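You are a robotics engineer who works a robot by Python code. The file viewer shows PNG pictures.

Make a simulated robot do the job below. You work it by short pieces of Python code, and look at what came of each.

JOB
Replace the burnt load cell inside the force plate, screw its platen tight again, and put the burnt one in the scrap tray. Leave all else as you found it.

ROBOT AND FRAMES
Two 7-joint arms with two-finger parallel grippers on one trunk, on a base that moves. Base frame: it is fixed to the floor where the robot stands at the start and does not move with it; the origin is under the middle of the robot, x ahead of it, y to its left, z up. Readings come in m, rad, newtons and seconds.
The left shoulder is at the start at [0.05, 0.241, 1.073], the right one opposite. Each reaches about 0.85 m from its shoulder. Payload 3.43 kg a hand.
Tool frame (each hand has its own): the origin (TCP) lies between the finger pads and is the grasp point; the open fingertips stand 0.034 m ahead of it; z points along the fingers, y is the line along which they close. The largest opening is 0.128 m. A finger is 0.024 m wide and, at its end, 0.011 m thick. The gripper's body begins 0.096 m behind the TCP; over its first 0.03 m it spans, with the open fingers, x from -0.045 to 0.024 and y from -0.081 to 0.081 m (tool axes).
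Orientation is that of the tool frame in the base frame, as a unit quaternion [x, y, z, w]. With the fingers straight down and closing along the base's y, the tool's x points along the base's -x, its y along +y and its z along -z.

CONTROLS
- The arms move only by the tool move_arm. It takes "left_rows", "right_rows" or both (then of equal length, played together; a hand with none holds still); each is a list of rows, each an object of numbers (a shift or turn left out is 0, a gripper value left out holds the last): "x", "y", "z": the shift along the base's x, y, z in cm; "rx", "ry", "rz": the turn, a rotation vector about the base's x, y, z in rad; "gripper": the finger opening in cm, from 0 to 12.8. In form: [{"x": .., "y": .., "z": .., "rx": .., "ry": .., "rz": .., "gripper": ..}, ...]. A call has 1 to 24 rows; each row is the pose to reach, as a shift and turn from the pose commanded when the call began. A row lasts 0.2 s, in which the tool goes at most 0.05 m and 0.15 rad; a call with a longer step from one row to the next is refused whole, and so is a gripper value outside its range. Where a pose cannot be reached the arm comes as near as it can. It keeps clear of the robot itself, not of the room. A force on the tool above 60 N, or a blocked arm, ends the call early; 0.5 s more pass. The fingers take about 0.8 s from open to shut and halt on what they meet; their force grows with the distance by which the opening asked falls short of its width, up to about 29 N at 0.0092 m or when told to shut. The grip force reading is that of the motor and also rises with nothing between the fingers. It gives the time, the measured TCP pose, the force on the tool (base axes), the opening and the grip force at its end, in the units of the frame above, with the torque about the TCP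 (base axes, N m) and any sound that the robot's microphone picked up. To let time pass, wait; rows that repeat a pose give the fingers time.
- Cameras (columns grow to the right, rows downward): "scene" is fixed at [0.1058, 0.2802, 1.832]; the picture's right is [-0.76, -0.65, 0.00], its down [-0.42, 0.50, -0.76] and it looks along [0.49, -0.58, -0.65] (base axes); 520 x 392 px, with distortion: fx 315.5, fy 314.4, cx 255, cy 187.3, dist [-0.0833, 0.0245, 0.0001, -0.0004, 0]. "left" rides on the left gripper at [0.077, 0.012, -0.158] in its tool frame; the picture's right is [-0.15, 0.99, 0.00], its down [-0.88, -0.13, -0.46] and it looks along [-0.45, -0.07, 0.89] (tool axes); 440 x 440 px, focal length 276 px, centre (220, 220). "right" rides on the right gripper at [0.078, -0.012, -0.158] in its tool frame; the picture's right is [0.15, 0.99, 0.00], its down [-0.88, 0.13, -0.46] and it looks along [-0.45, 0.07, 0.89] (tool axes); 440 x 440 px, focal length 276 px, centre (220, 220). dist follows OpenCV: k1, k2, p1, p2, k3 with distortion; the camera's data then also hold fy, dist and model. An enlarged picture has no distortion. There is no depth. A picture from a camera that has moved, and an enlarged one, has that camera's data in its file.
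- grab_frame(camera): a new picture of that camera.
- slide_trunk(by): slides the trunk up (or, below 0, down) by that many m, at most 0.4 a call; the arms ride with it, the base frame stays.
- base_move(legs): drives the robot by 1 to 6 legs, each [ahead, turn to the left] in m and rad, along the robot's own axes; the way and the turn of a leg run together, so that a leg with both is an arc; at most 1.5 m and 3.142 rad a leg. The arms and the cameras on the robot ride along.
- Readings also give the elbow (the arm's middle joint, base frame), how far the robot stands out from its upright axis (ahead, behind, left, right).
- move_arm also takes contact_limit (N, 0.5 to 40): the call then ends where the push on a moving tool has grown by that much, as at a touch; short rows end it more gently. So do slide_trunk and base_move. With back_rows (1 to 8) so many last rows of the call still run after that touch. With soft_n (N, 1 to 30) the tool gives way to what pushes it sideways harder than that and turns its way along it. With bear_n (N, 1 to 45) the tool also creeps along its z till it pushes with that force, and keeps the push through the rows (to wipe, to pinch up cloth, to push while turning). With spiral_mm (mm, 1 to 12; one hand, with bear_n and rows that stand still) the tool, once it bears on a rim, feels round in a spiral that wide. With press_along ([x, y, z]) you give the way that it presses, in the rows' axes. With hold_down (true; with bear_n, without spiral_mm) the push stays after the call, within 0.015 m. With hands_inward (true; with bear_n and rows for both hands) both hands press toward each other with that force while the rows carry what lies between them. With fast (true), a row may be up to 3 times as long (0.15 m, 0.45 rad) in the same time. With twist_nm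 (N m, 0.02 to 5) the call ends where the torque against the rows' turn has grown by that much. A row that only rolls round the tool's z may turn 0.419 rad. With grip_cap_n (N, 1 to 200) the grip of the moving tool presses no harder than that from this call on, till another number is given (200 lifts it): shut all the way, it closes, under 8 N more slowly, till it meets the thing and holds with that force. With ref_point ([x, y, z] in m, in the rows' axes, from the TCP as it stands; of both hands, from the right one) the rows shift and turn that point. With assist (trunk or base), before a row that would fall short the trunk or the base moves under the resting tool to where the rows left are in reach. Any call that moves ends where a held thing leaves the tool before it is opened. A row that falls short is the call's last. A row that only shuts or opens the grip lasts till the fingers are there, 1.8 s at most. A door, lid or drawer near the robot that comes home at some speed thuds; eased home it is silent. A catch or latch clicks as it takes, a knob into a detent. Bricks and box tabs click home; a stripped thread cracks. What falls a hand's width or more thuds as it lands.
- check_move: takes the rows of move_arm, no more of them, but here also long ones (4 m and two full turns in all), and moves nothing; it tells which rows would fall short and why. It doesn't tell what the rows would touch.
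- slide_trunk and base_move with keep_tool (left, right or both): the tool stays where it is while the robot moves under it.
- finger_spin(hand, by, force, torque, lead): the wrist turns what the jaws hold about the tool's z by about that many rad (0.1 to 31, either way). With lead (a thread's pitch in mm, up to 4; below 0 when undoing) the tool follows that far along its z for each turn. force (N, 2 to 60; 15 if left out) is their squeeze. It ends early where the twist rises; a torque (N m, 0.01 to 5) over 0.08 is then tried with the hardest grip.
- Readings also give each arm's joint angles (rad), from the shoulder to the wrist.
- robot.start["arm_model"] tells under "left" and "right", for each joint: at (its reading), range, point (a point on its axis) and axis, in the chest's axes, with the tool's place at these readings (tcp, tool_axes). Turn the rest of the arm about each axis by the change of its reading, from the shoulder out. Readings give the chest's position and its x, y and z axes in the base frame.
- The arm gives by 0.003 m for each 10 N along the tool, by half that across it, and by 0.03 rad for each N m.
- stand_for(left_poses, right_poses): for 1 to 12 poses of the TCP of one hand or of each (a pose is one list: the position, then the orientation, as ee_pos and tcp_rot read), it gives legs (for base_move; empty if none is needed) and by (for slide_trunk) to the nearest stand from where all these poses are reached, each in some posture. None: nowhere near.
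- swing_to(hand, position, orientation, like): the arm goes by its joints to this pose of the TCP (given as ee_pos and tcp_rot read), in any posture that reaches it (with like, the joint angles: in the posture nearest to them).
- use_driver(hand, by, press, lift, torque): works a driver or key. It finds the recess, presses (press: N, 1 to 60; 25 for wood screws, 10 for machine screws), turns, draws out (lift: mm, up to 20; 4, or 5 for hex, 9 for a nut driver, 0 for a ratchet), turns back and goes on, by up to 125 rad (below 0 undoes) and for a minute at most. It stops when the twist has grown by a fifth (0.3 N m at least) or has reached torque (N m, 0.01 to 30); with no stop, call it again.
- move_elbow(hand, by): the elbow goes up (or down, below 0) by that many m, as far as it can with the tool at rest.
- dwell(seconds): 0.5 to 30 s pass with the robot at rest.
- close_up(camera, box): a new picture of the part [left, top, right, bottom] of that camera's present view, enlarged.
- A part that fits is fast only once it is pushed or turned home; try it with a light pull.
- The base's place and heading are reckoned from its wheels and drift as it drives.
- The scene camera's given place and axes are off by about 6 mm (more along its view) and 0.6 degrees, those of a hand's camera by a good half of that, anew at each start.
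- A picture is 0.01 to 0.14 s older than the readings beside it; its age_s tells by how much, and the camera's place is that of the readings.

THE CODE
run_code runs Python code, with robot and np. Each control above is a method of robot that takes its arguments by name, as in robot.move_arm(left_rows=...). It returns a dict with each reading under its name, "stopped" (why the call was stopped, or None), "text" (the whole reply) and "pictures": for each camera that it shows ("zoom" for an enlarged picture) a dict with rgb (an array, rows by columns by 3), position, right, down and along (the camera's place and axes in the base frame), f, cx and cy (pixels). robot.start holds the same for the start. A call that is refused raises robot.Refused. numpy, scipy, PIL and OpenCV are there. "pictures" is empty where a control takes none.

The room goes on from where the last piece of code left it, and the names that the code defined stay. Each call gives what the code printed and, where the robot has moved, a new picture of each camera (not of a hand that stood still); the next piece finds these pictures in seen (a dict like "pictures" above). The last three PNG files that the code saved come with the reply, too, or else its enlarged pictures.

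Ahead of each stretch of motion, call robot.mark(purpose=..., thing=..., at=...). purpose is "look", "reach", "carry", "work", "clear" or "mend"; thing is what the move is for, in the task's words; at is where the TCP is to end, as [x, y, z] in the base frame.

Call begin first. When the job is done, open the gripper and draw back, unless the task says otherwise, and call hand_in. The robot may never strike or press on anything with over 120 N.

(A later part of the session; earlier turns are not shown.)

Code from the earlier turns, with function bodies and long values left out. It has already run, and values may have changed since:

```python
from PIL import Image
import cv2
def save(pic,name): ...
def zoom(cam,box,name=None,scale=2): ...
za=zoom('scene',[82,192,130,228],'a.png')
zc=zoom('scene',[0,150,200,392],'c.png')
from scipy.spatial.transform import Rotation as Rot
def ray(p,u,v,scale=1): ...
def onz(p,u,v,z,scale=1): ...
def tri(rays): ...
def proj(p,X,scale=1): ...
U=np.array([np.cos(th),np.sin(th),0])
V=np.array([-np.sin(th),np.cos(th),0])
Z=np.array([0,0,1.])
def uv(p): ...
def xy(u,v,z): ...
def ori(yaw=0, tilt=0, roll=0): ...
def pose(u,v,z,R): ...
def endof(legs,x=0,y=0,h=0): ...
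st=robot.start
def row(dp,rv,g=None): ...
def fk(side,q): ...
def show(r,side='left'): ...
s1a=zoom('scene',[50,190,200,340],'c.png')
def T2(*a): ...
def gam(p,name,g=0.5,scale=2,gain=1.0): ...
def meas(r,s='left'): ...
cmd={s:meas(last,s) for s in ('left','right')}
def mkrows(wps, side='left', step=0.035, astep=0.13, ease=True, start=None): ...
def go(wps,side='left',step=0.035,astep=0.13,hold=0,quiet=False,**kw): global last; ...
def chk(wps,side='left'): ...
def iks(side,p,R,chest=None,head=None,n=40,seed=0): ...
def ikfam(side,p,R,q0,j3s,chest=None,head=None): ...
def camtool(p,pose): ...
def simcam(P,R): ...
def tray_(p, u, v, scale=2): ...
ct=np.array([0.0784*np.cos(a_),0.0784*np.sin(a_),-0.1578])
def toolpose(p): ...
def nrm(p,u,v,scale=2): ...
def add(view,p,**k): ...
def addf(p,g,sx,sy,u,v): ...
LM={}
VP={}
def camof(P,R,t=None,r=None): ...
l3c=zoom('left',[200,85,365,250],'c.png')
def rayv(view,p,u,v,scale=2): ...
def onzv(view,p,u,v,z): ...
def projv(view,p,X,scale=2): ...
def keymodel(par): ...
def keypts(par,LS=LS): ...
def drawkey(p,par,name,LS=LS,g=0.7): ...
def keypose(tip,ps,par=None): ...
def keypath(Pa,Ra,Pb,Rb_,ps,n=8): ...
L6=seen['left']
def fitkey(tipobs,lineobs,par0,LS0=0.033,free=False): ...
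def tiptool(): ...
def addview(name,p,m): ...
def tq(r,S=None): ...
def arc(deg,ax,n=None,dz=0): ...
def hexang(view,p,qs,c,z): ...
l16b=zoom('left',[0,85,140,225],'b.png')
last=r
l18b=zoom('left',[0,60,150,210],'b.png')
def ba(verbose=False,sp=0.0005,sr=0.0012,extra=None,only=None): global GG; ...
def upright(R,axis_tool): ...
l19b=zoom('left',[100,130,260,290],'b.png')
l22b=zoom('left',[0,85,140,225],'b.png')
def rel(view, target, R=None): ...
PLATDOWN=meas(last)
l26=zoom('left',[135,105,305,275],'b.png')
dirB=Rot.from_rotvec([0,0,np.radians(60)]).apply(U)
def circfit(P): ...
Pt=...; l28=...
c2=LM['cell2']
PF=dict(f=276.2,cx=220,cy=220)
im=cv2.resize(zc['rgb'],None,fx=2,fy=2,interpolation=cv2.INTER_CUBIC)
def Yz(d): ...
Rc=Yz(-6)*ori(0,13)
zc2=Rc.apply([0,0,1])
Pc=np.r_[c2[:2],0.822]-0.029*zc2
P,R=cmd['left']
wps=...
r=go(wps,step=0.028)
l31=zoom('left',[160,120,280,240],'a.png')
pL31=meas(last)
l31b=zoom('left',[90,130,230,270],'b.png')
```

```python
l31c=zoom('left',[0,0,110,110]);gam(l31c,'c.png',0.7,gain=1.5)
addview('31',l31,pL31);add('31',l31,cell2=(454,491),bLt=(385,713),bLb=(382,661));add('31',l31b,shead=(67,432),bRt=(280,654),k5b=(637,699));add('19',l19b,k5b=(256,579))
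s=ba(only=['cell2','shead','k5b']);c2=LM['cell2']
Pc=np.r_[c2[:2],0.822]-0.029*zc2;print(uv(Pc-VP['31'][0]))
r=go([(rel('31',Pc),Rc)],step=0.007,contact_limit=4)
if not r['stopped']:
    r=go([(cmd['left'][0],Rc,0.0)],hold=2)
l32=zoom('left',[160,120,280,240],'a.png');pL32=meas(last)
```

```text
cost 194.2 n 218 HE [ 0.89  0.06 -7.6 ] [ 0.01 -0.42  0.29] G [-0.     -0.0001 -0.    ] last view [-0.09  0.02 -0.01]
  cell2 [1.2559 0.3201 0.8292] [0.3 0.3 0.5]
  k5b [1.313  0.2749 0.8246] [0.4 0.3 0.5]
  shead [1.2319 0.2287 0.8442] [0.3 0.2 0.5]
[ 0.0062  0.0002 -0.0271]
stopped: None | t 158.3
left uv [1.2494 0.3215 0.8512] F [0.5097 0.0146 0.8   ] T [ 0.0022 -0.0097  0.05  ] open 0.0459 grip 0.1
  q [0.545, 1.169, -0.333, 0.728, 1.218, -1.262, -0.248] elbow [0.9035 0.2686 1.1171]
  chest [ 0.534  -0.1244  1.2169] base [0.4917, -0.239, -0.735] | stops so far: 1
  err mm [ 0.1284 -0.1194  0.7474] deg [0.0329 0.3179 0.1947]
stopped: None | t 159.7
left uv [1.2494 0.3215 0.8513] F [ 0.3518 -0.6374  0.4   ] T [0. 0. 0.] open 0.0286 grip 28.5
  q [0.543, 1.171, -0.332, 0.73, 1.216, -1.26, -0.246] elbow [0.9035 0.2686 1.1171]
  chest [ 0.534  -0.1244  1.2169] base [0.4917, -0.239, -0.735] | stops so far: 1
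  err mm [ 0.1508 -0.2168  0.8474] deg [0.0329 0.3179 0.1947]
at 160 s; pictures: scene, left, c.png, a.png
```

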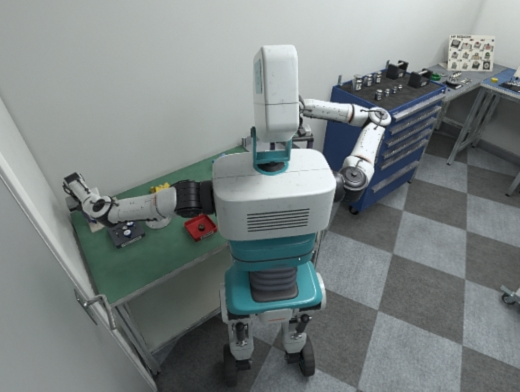

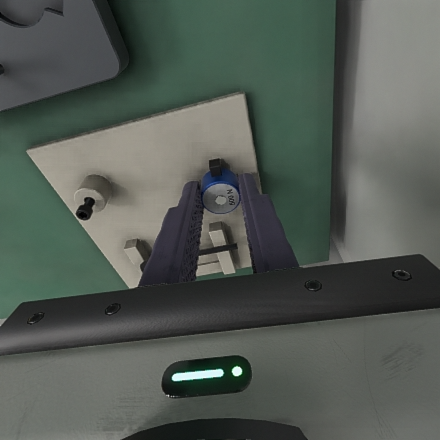

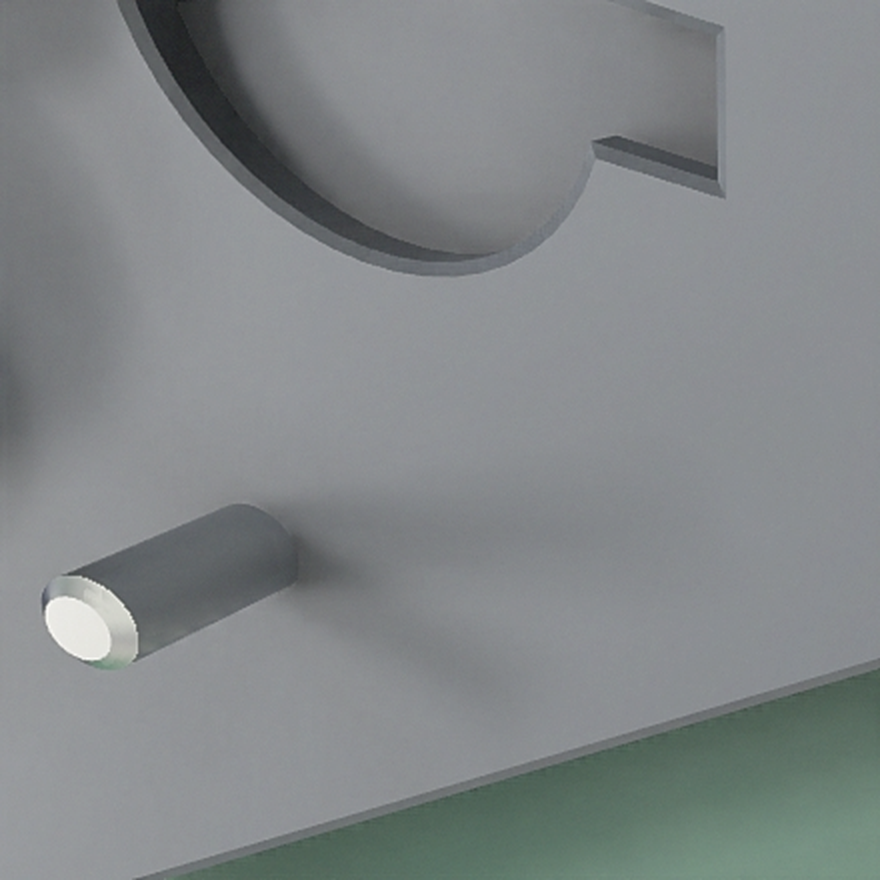

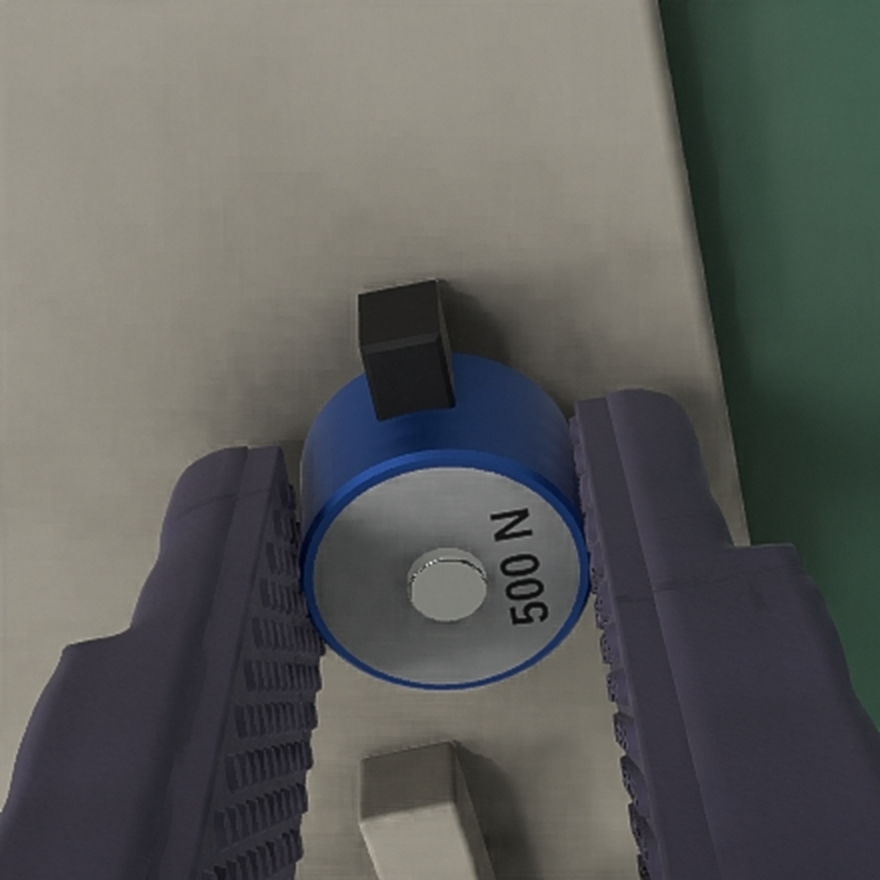

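```python
l32b=zoom('left',[60,160,180,280],'b.png')
add('31',l31c,pinB=(78,628))
addview('32',l32,pL32);add('32',l32,bLt=(364,820),bLb=(361,758))
s=ba()
P,R=VP['32'];cb=onzv('32',l32,448,590,c2[2]);tb=(onzv('32',l32,359,295,0.8085)+onzv('32',l32,437,280,0.8085))/2
m=uv(tb-cb);tabang=np.degrees(np.arctan2(m[1],m[0]));print(uv(cb),tabang,np.hypot(*m[:2]))
cell_bot=R.inv().apply(np.r_[cb[:2],0.8085]-P);cell_up=R.inv().apply(Z);cell_tab=R.inv().apply(np.r_[(tb-cb)[:2],0])
print('pocket',circfit([uv(onzv('31',l31c,*q,0.825)) for q in [(118,0),(190,130),(300,232),(440,277),(540,245),(596,160)]]),[uv(onzv('31',l31c,*q,0.825)) for q in [(724,27),(725,198),(596,160)]])
POCK=np.r_[LM['screw'][:2],0.825]+0.033*dirB;print(uv(POCK))
dyaw=60-tabang
def cellpose(b,dy):
    Rn=Yz(dy)*VP['32'][1];return b-Rn.apply(cell_bot),Yz(dy)*Rc
b0=np.r_[cb[:2],0.8085]
wps=[cellpose(b0+0.03*Z,0),cellpose(xy(1.235,0.295,0.875),dyaw*0.1),cellpose(xy(1.19,0.25,0.885),dyaw*0.4),cellpose(xy(1.15,0.235,0.882),dyaw*0.72),cellpose(POCK+0.045*Z,dyaw),cellpose(POCK+0.03*Z,dyaw)]
for P,R in wps: print(uv(P),'cam',uv(P+R.apply(ct)))
chk(wps+[cellpose(POCK,dyaw)])
```

```text
cost 200.9 n 224 HE [ 0.87  0.08 -7.5 ] [ 0.01 -0.42  0.3 ] G [-0.0001 -0.0001 -0.0001] last view [ 0.23  0.71 -0.16]
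[1.2564 0.3207 0.8292] 176.58482299679636 0.02328136866738048
pocket (array([1.115 , 0.2551]), np.float64(0.01599083846633203)) [array([1.1226, 0.2784, 0.825 ]), array([1.1312, 0.2733, 0.825 ]), array([1.127 , 0.2657, 0.825 ])]
[1.1148 0.2547 0.825 ]
[1.2492 0.3212 0.8808] cam [1.1399 0.3443 1.0171]
[1.2281 0.297  0.9173] cam [1.1257 0.3416 1.0536]
[1.1855 0.2556 0.9273] cam [1.1272 0.3509 1.0636]
[1.1498 0.2422 0.9243] cam [1.1612 0.3533 1.0606]
[1.1185 0.2609 0.9123] cam [1.188  0.3483 1.0486]
[1.1185 0.2609 0.8973] cam [1.188  0.3483 1.0336]
every row is in reach
at 160 s; pictures: scene, b.png
```

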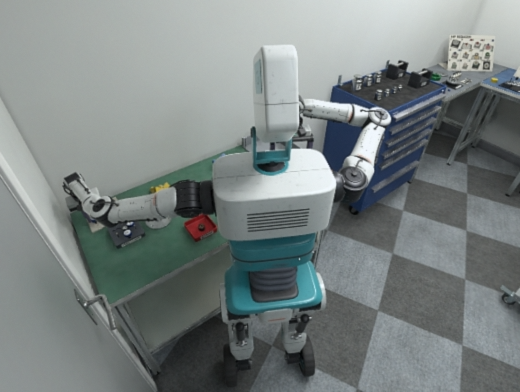

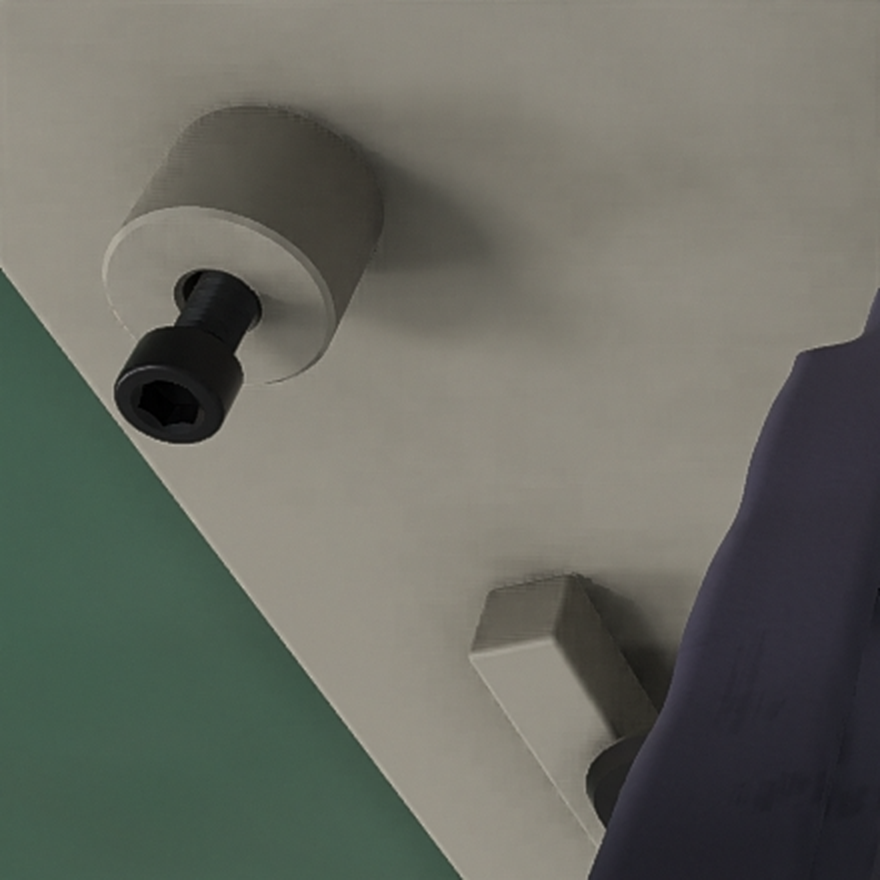

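```python
robot.mark(purpose='carry',thing='new load cell',at=list(map(float,cellpose(POCK-0.004*Z,dyaw)[0])))
wps[0]=(cmd['left'][0]+0.03*Z,Rc)
r=go(wps+[cellpose(POCK+0.02*Z,dyaw)],step=0.018,quiet=True)
if not r['stopped']: r=go([cellpose(POCK+0.008*Z,dyaw)],step=0.005,contact_limit=4)
else: show(r)
l33=zoom('left',[145,120,295,270]);gam(l33,'a.png',0.7,gain=1.3);pL33=meas(last)
l33b=zoom('left',[160,120,280,240]);gam(l33b,'b.png',0.7,gain=1.5)
```

```text
stopped: None | t 165.5
left uv [1.1193 0.2592 0.8749] F [-0.1725 -0.1423  0.7   ] T [ 0.039  0.009 -0.05 ] open 0.0286 grip 29.3
  q [0.052, 1.553, -0.415, 1.206, 1.899, -1.328, -2.063] elbow [0.865  0.3224 1.2048]
  chest [ 0.534  -0.1243  1.2169] base [0.4917, -0.239, -0.735] | stops so far: 1
  err mm [ 0.747  -1.6981 -0.4395] deg [-0.0754  0.1429  0.3915]
at 166 s; pictures: scene, left, a.png, b.png
```

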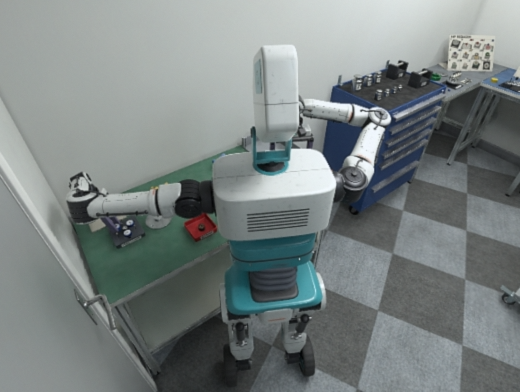

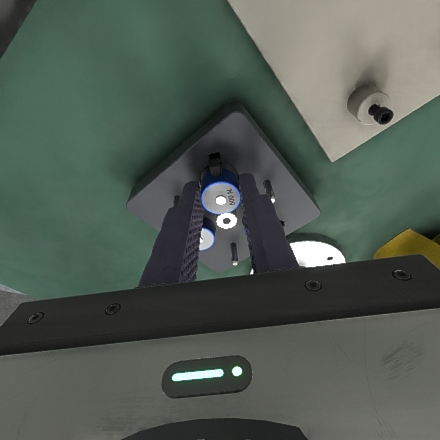

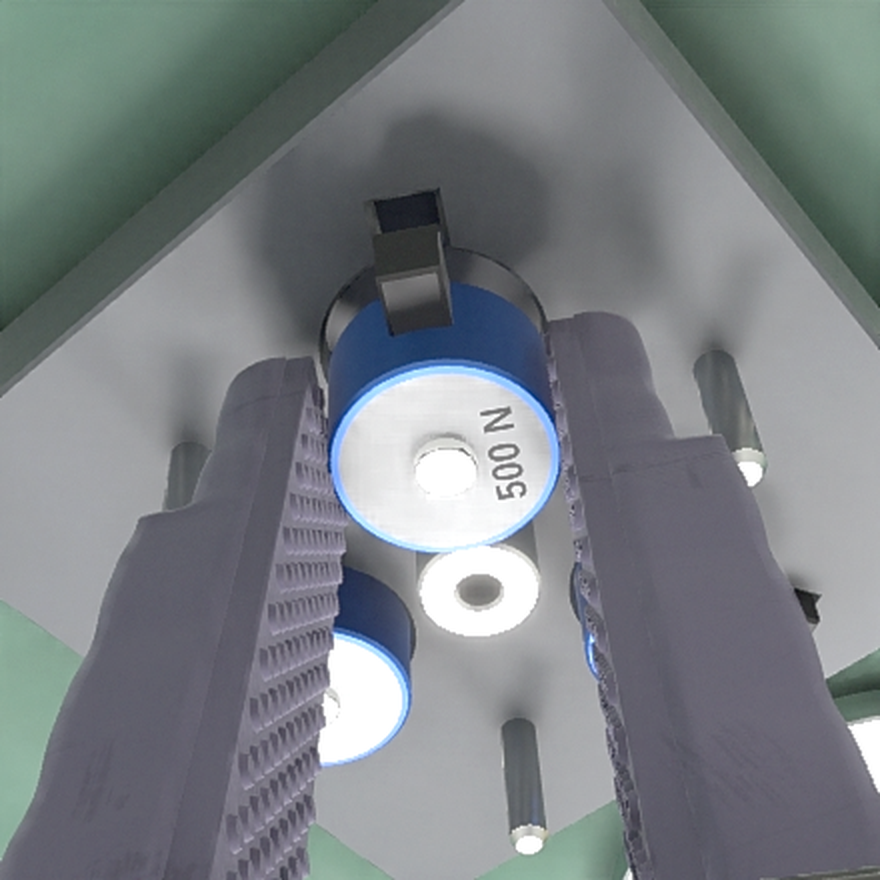

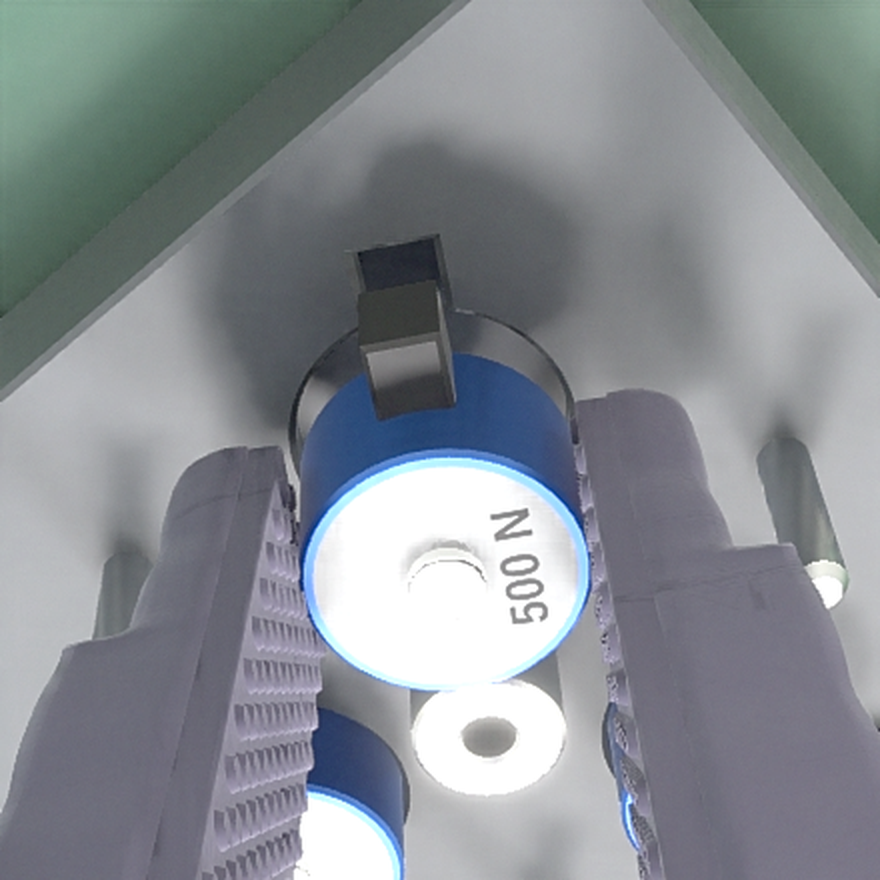

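```python
add('32',l32b,shead=(168,404),bRt=(471,657),bRt2=(554,639))
add('31',l31c,sl1=(724,27),sl2=(725,198))
addview('33',l33,pL33);add('33',l33,pinR=(528,844),post=(479,592));add('33',l33b,pinB=(827,591),sl1=(345,252),sl2=(440,234))
s=ba(only=['sl1','sl2','post'])
P,R=VP['32'];cb=onzv('32',l32,448,590,LM['cell2'][2]);tb=(onzv('32',l32,359,295,0.8085)+onzv('32',l32,437,280,0.8085))/2
cell_bot=R.inv().apply(np.r_[cb[:2],0.8085]-P);cell_tab=R.inv().apply(np.r_[(tb-cb)[:2],0])
P,R=VP['33'];zf=(LM['sl1'][2]+LM['sl2'][2])/2
pc,pr=circfit([onzv('33',l33b,*q,zf) for q in [(288,430),(305,372),(350,331),(470,310),(540,348),(574,400)]]);print(uv(np.r_[pc,zf]),pr)
POCK=np.r_[LM['screw'][:2],zf]+0.033*dirB
b=P+R.apply(cell_bot);t=uv(R.apply(cell_tab));d=POCK-b;print('to go',uv(d),'tab',np.degrees(np.arctan2(t[1],t[0])),'tab end vs slot',uv((LM['sl1']+LM['sl2'])/2-b-R.apply(cell_tab)),'up',R.apply(cell_up))
if np.linalg.norm(d[:2])<0.003:
    P,R=cmd['left']
    r=go([(P+d+0.003*Z,R),(P+d-0.0065*Z,R)],step=0.0016,contact_limit=4)
    l34b=zoom('left',[160,120,280,240]);gam(l34b,'b.png',0.7,gain=1.2);pL34=meas(last)
```

```text
cost 247.6 n 238 HE [ 0.85 -0.09 -7.45] [-0.03 -0.42  0.29] G [-0.     -0.0002 -0.0005] last view [-0.69  0.76 -1.03]
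  post [1.0983 0.2261 0.8388] [0.2 0.2 0.4]
  sl1 [1.1227 0.2782 0.8252] [0.2 0.3 0.8]
  sl2 [1.1314 0.2731 0.8251] [0.2 0.3 0.8]
[1.1149 0.255  0.8251] 0.01607825837523751
to go [-0.0002  0.0004 -0.0071] tab 60.28815173356684 tab end vs slot [ 0.0006  0.0014 -0.007 ] up [0.0041 0.0018 1.    ]
stopped: None | t 167.8
left uv [1.1194 0.2606 0.8623] F [-1.0059 -1.873  -0.2   ] T [-0.0719  0.045  -0.02  ] open 0.0286 grip 28.5
  q [0.061, 1.517, -0.414, 1.185, 1.866, -1.33, -2.07] elbow [0.8626 0.3209 1.1937]
  chest [ 0.534  -0.1244  1.2169] base [0.4917, -0.239, -0.735] | stops so far: 1
  err mm [ 1.0474 -0.6931  0.5528] deg [0.0008 0.0573 0.5017]
at 168 s; pictures: scene, left, b.png
```

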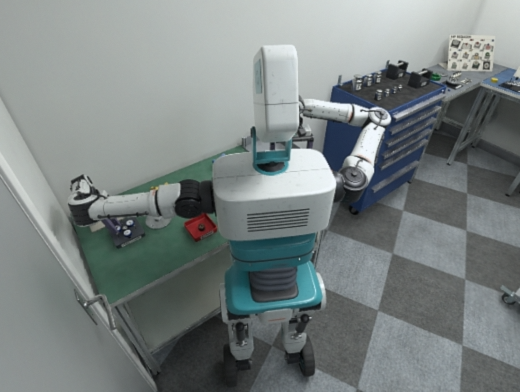

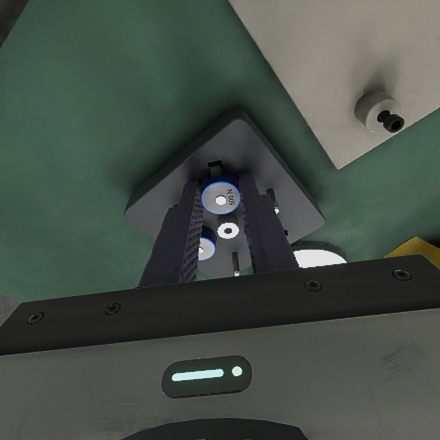

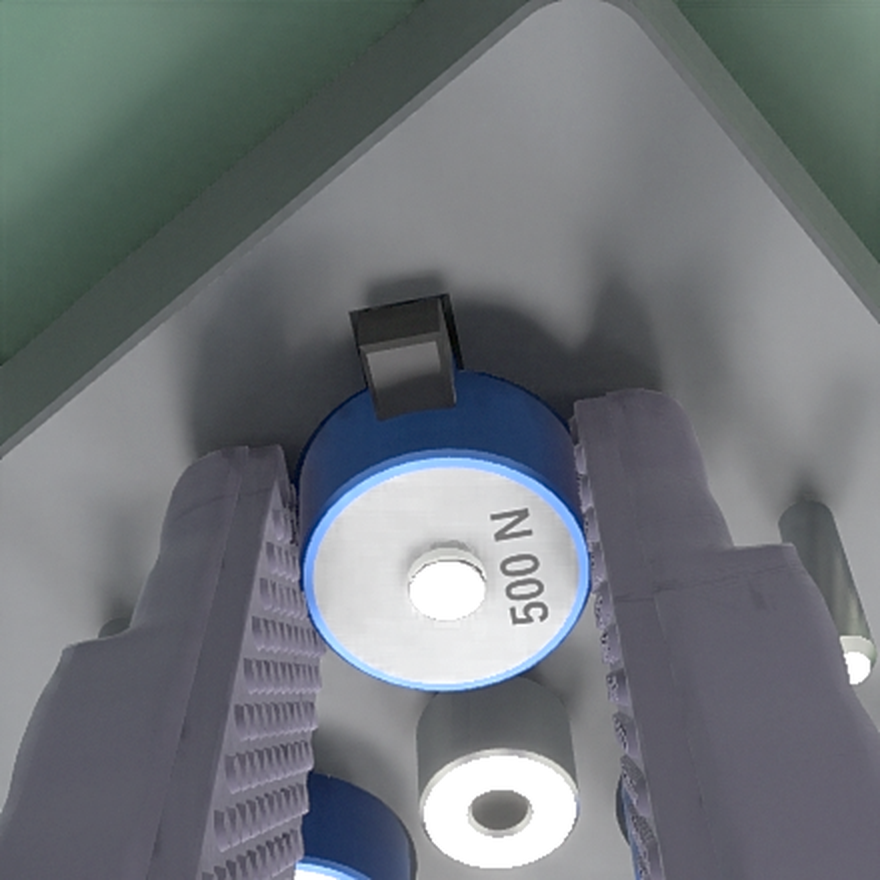

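```python
P,R=cmd['left']
robot.mark(purpose='work',thing='new load cell',at=list(map(float,P-0.001*Z)))
r=go([(P-0.0022*Z-0.0005*dirB,R)],step=0.001,contact_limit=5)
l35a=zoom('left',[160,120,280,240]);gam(l35a,'a.png',0.7,gain=1.2)
P,R=cmd['left']
if r['stopped'] or r['left_force'][2]>2:
    robot.mark(purpose='clear',thing='new load cell',at=list(map(float,P+0.04*Z)))
    r=go([(P,R,3.7)],hold=1)
l35b=zoom('left',[160,120,280,240]);gam(l35b,'b.png',0.7,gain=1.2);pL35=meas(last)
```

```text
stopped: None | t 168.8
left uv [1.1194 0.2606 0.8618] F [-0.27   -0.1647  3.2   ] T [-0.027  -0.0165 -0.03  ] open 0.0286 grip 28.9
  q [0.061, 1.513, -0.412, 1.185, 1.864, -1.328, -2.068] elbow [0.8636 0.3211 1.1902]
  chest [ 0.5337 -0.1246  1.2169] base [0.4917, -0.239, -0.735] | stops so far: 1
  err mm [ 1.2974 -0.2601  2.2528] deg [ 0.2219 -0.0813  0.3509]
stopped: None | t 169.8
left uv [1.1181 0.2611 0.861 ] F [-1.1393  0.0459  4.2   ] T [-0.0128 -0.0337  0.01  ] open 0.0367 grip 0.1
  q [0.059, 1.515, -0.414, 1.185, 1.866, -1.323, -2.07] elbow [0.8614 0.3219 1.194 ]
  chest [ 0.5335 -0.1245  1.2169] base [0.4917, -0.239, -0.735] | stops so far: 1
  err mm [0.0461 0.2731 1.4528] deg [ 0.2219 -0.0813  0.3509]
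at 170 s; pictures: scene, left, a.png, b.png
```

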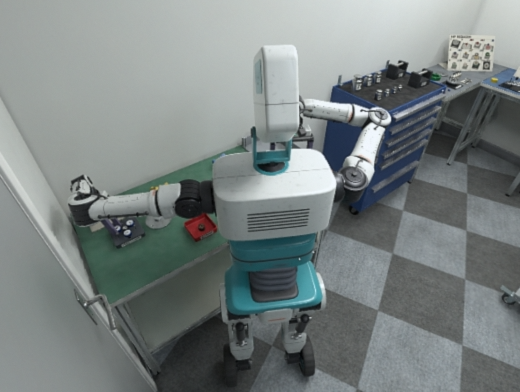

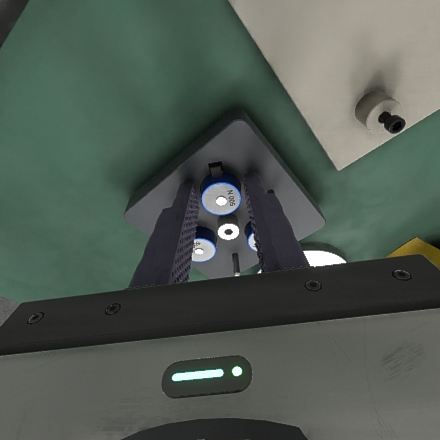

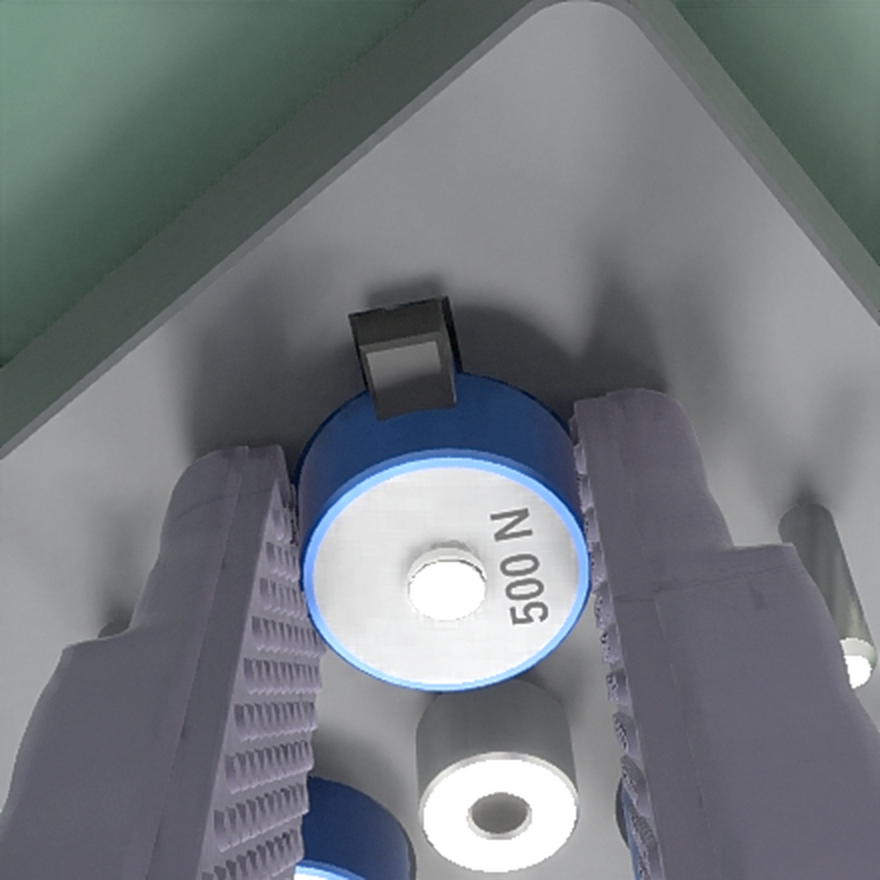

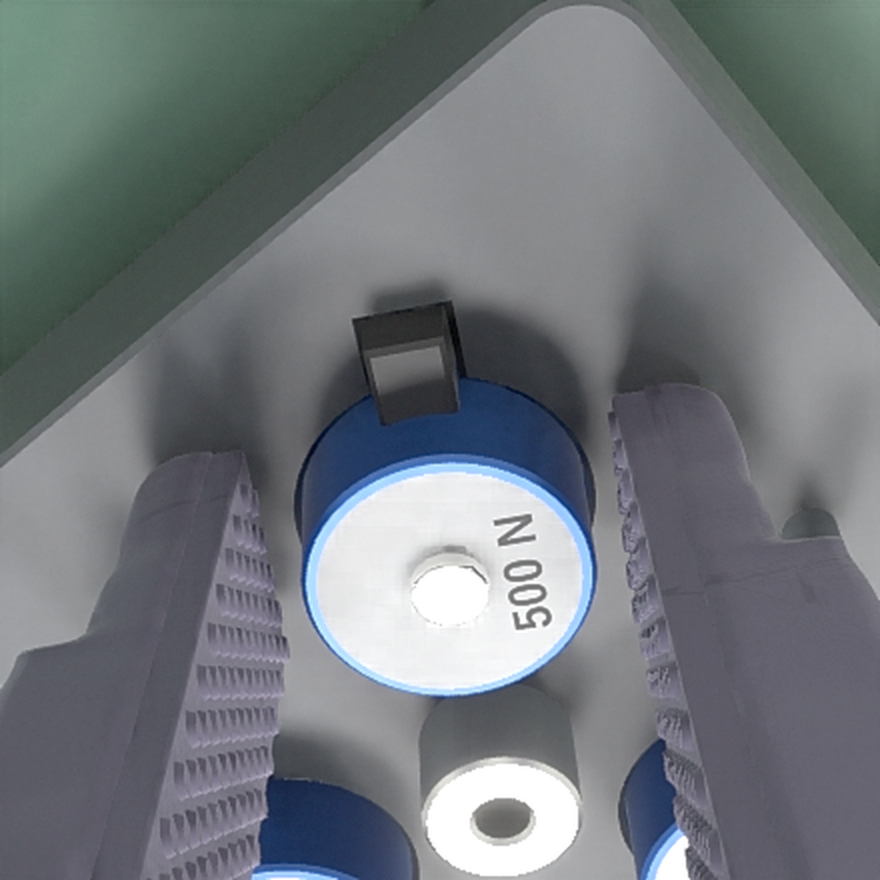

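```python
P,R=cmd['left'];zz=R.apply([0,0,1])
Rp2=ori(-120);Pp2=PLATDOWN[0]+0.0003*Z
robot.mark(purpose='reach',thing='platen',at=list(map(float,Pp2)))
r=go([(P+0.012*Z,R),(P+0.036*Z,R),(xy(1.108,0.2,0.915),Yz(-121.5)*ori(0,8),4.8),(Pp2+0.05*Z+0.015*V,Yz(-120)*ori(0,1),4.8),(Pp2+0.022*Z,Rp2,4.8)],step=0.018)
l36=zoom('left',[140,95,300,255],'a.png');pL36=meas(last)
s36=zoom('scene',[104,210,152,250],'b.png')
```

```text
stopped: None | t 173.3
left uv [1.0927 0.0804 0.8657] F [-0.0605 -0.6296  0.2   ] T [ 0.0173  0.0142 -0.01  ] open 0.0479 grip 0.1
  q [0.236, 1.204, -0.33, 1.785, 1.21, -1.576, -1.262] elbow [0.8747 0.2873 1.1063]
  chest [ 0.534  -0.1244  1.2171] base [0.4917, -0.239, -0.735] | stops so far: 1
  err mm [ 1.4764 -0.1736 -0.6   ] deg [0.0922 0.0682 0.1288]
at 173 s; pictures: scene, left, a.png, b.png
```

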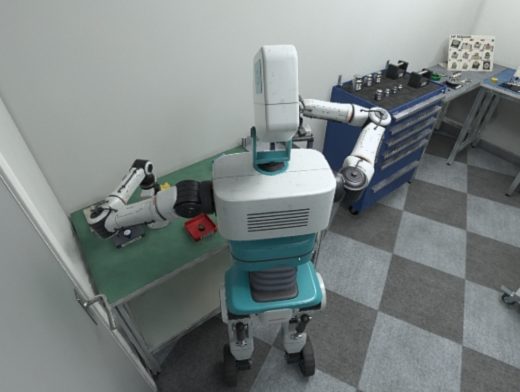

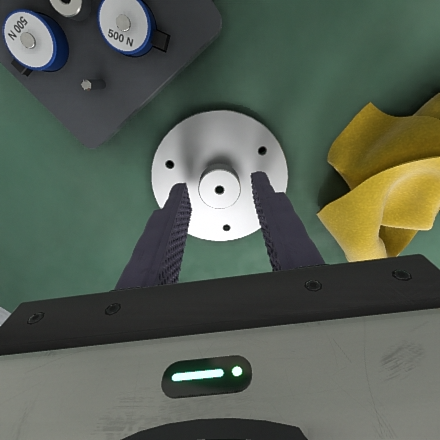

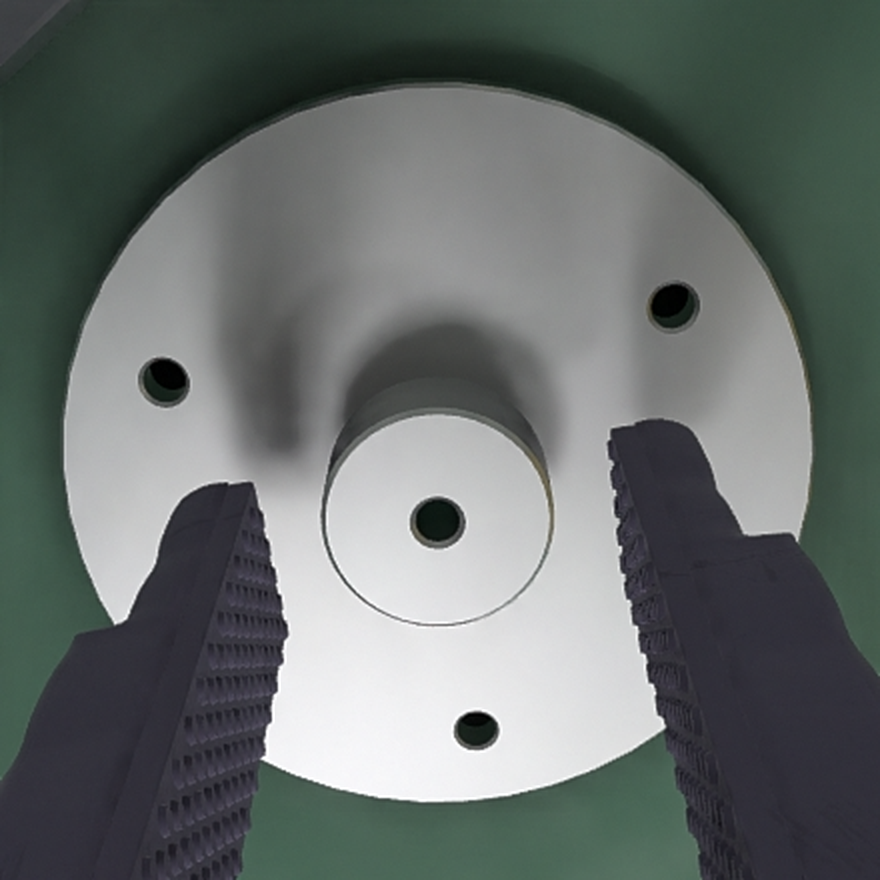

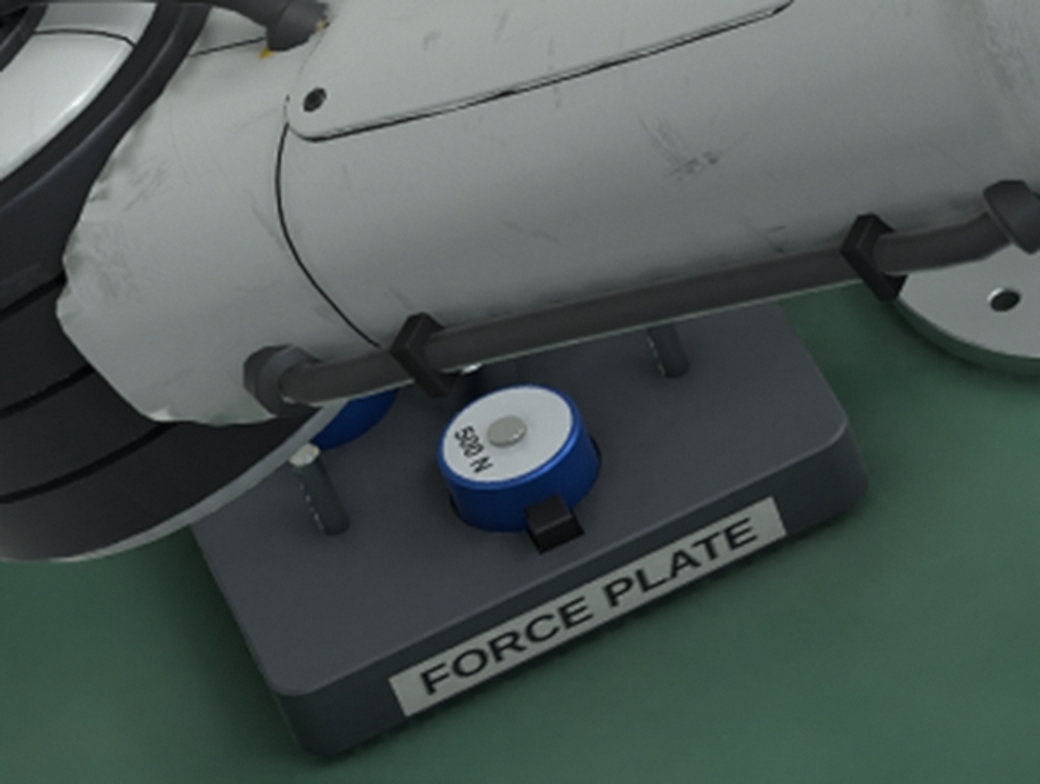

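```python
l36b=zoom('left',[0,0,150,150],'b.png')
addview('35',l35b,pL35);add('35',l35b,post=(503,820),sl1=(352,319),sl2=(454,301))
addview('36',l36,pL36);add('36',l36,phub=(438,522),ph1=(164,382),ph2=(673,307),ph3=(476,731))
addview('26',l26,PLATDOWN);add('26',l26,phub=(443,487),ph2=(162,343),ph3=(684,264),ph1=(482,692))
s=ba(only=['phub','ph1','ph2','ph3'])
print('new cell button',uv(tri([rayv('35',l35b,450,596),(POCK,Z)])[0]),'burnt was',uv(tri([rayv('28',l28,445,597),(POCK,Z)])[0]))
for n in ('ph1','ph2','ph3'):
    m=uv(LM[n]-LM['phub']);print(n,np.degrees(np.arctan2(m[1],m[0])),np.hypot(*m[:2]))
Pp2=LM['phub']+(0.034-0.0125)*Z;print(uv(Pp2-VP['36'][0]))
r=go([(rel('36',Pp2),Rp2)],step=0.007,contact_limit=4)
if not r['stopped']: r=go([(cmd['left'][0],Rp2,0.0)],hold=2)
l37=zoom('left',[135,105,305,275],'a.png');pL37=meas(last)
```

```text
cost 251.3 n 248 HE [ 0.9  -0.12 -7.49] [-0.03 -0.42  0.28] G [-0.0001 -0.0002 -0.0005] last view [ 0.13 -0.05  0.01]
  ph1 [1.0691 0.1183 0.8071] [0.5 0.5 1.2]
  ph2 [1.1352 0.08   0.807 ] [0.4 0.4 1.2]
  ph3 [1.069  0.0418 0.807 ] [0.5 0.4 1.3]
  phub [1.0912 0.0801 0.8232] [0.4 0.4 1.2]
new cell button [1.1148 0.2547 0.8406] burnt was [1.1149 0.2547 0.8404]
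ph1 120.03332658426608 0.04411407747857988
ph2 -0.038544838424036755 0.043992107090509235
ph3 -120.165677945408 0.0442145334454425
[-0.0014 -0.0005 -0.0203]
stopped: None | t 174.7
left uv [1.0906 0.0787 0.8457] F [-0.1344  0.5847  0.2   ] T [ 0.0045 -0.0195  0.02  ] open 0.0479 grip 0.1
  q [0.215, 1.183, -0.349, 1.768, 1.18, -1.538, -1.267] elbow [0.8733 0.2855 1.0987]
  chest [ 0.534  -0.1244  1.2171] base [0.4917, -0.239, -0.735] | stops so far: 1
  err mm [ 0.8497 -1.365  -0.3306] deg [0.024  0.1603 0.2338]
stopped: None | t 175.8
left uv [1.0907 0.0787 0.8456] F [ 0.5097  0.0146 -0.2   ] T [0.0023 0.1237 0.02  ] open 0.0333 grip 29.0
  q [0.215, 1.183, -0.349, 1.766, 1.18, -1.538, -1.267] elbow [0.8733 0.2855 1.0987]
  chest [ 0.534  -0.1244  1.2171] base [0.4917, -0.239, -0.735] | stops so far: 1
  err mm [ 0.9472 -1.3426 -0.4306] deg [0.024  0.1603 0.2338]
at 176 s; pictures: scene, left, b.png, a.png
```

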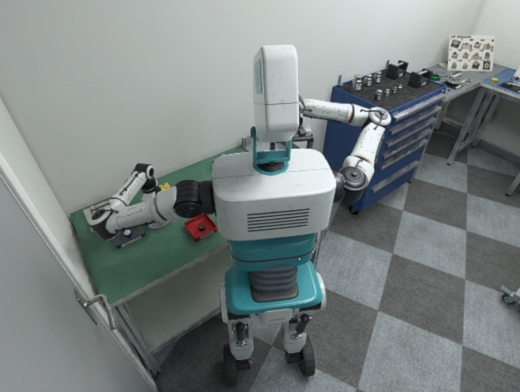

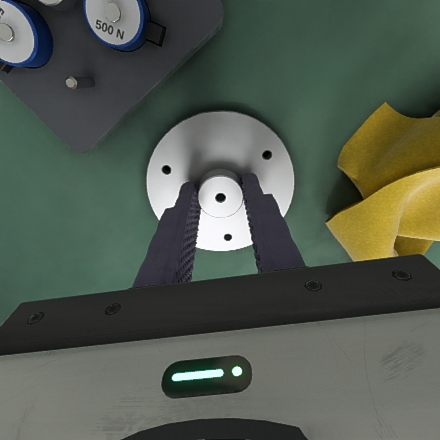

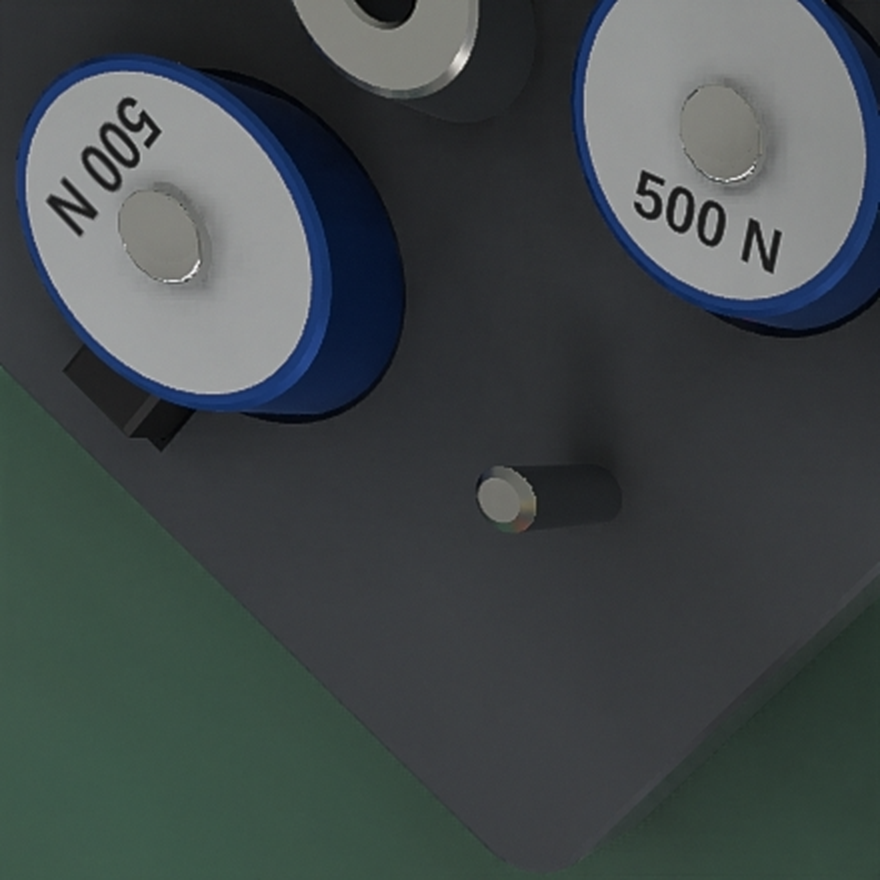

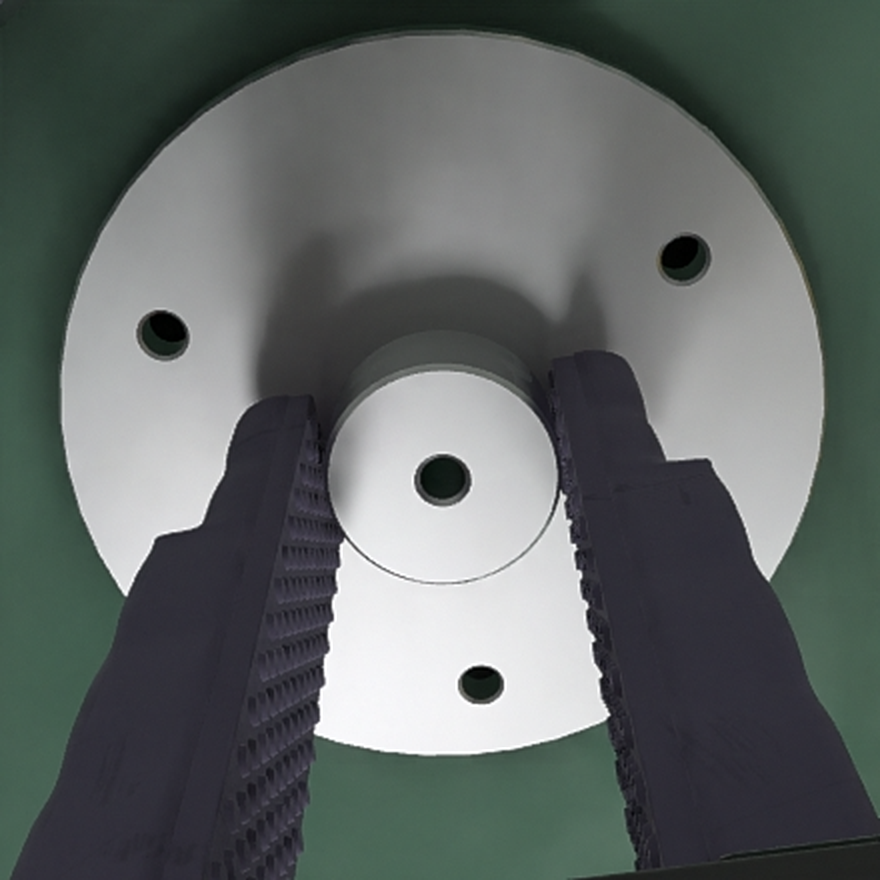

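```python
add('36',l36b,cF=(160,235),cR=(720,131),pinR=(499,499))
l37b=zoom('left',[0,0,150,150])
addview('37',l37,pL37);add('37',l37,phub=(442,480),ph1=(163,335),ph2=(685,259),ph3=(481,684))
s=ba(only=['cF','cR','phub'])
P,R=VP['37'];pl_hub=R.inv().apply(LM['phub']-P);pl_h=[R.inv().apply(LM[n]-P) for n in ('ph1','ph2','ph3')];print(pl_hub,pl_h)
pinc=(LM['pinL']+LM['pinB']+LM['pinR'])/3;print(uv(pinc),uv(LM['hub']),uv(LM['screw']))
print([np.degrees(np.arctan2(*uv(LM[n]-pinc)[[1,0]])) for n in ('pinL','pinB','pinR')])
Pfin=np.r_[pinc[:2],LM['hub'][2]]-R.apply(pl_hub)
robot.mark(purpose='carry',thing='platen',at=list(map(float,Pfin)))
P,R=cmd['left']
r=go([(P+0.045*Z,R),(P+0.067*Z+0.025*V,R),(Pfin+0.028*Z-0.025*V,R),(Pfin+0.024*Z-0.006*V,R),(Pfin+0.0125*Z,R)],step=0.016)
l38=zoom('left',[135,105,305,275],'a.png');pL38=meas(last)
l38b=zoom('left',[300,60,440,200],'b.png')
s38=zoom('scene',[104,205,152,250],'c.png')
```

```text
cost 257.6 n 262 HE [ 0.86 -0.13 -7.41] [-0.03 -0.43  0.28] G [-0.     -0.0001 -0.0005] last view [ 0.37 -0.02 -0.13]
  cF [1.0654 0.2263 0.8401] [0.2 0.2 0.5]
  cR [1.115  0.1976 0.8403] [0.2 0.2 0.5]
  phub [1.091  0.0799 0.824 ] [0.3 0.3 0.9]
[0.0006 0.0001 0.0213] [array([ 0.0227, -0.0377,  0.0372]), array([0.0223, 0.0382, 0.0371]), array([-0.0434, -0.0001,  0.0376])]
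[1.0984 0.2261 0.8498] [1.0981 0.2264 0.8643] [1.0984 0.2261 0.8706]
[np.float64(119.89559521807475), np.float64(-0.08007455180332357), np.float64(-120.05281268690558)]
stopped: None | t 179.0
left uv [1.097  0.2255 0.8976] F [-0.5926 -0.5467 -1.8   ] T [0.0173 0.0142 0.03  ] open 0.0333 grip 28.2
  q [0.079, 1.819, -0.613, 1.658, 1.803, -1.033, -1.642] elbow [0.8571 0.3203 1.2822]
  chest [ 0.5349 -0.124   1.2176] base [0.4917, -0.239, -0.735] | stops so far: 1
  err mm [-1.1807 -0.1144 -0.4953] deg [ 0.0682 -0.0922  0.1288]
at 179 s; pictures: scene, left, a.png, b.png, c.png
```

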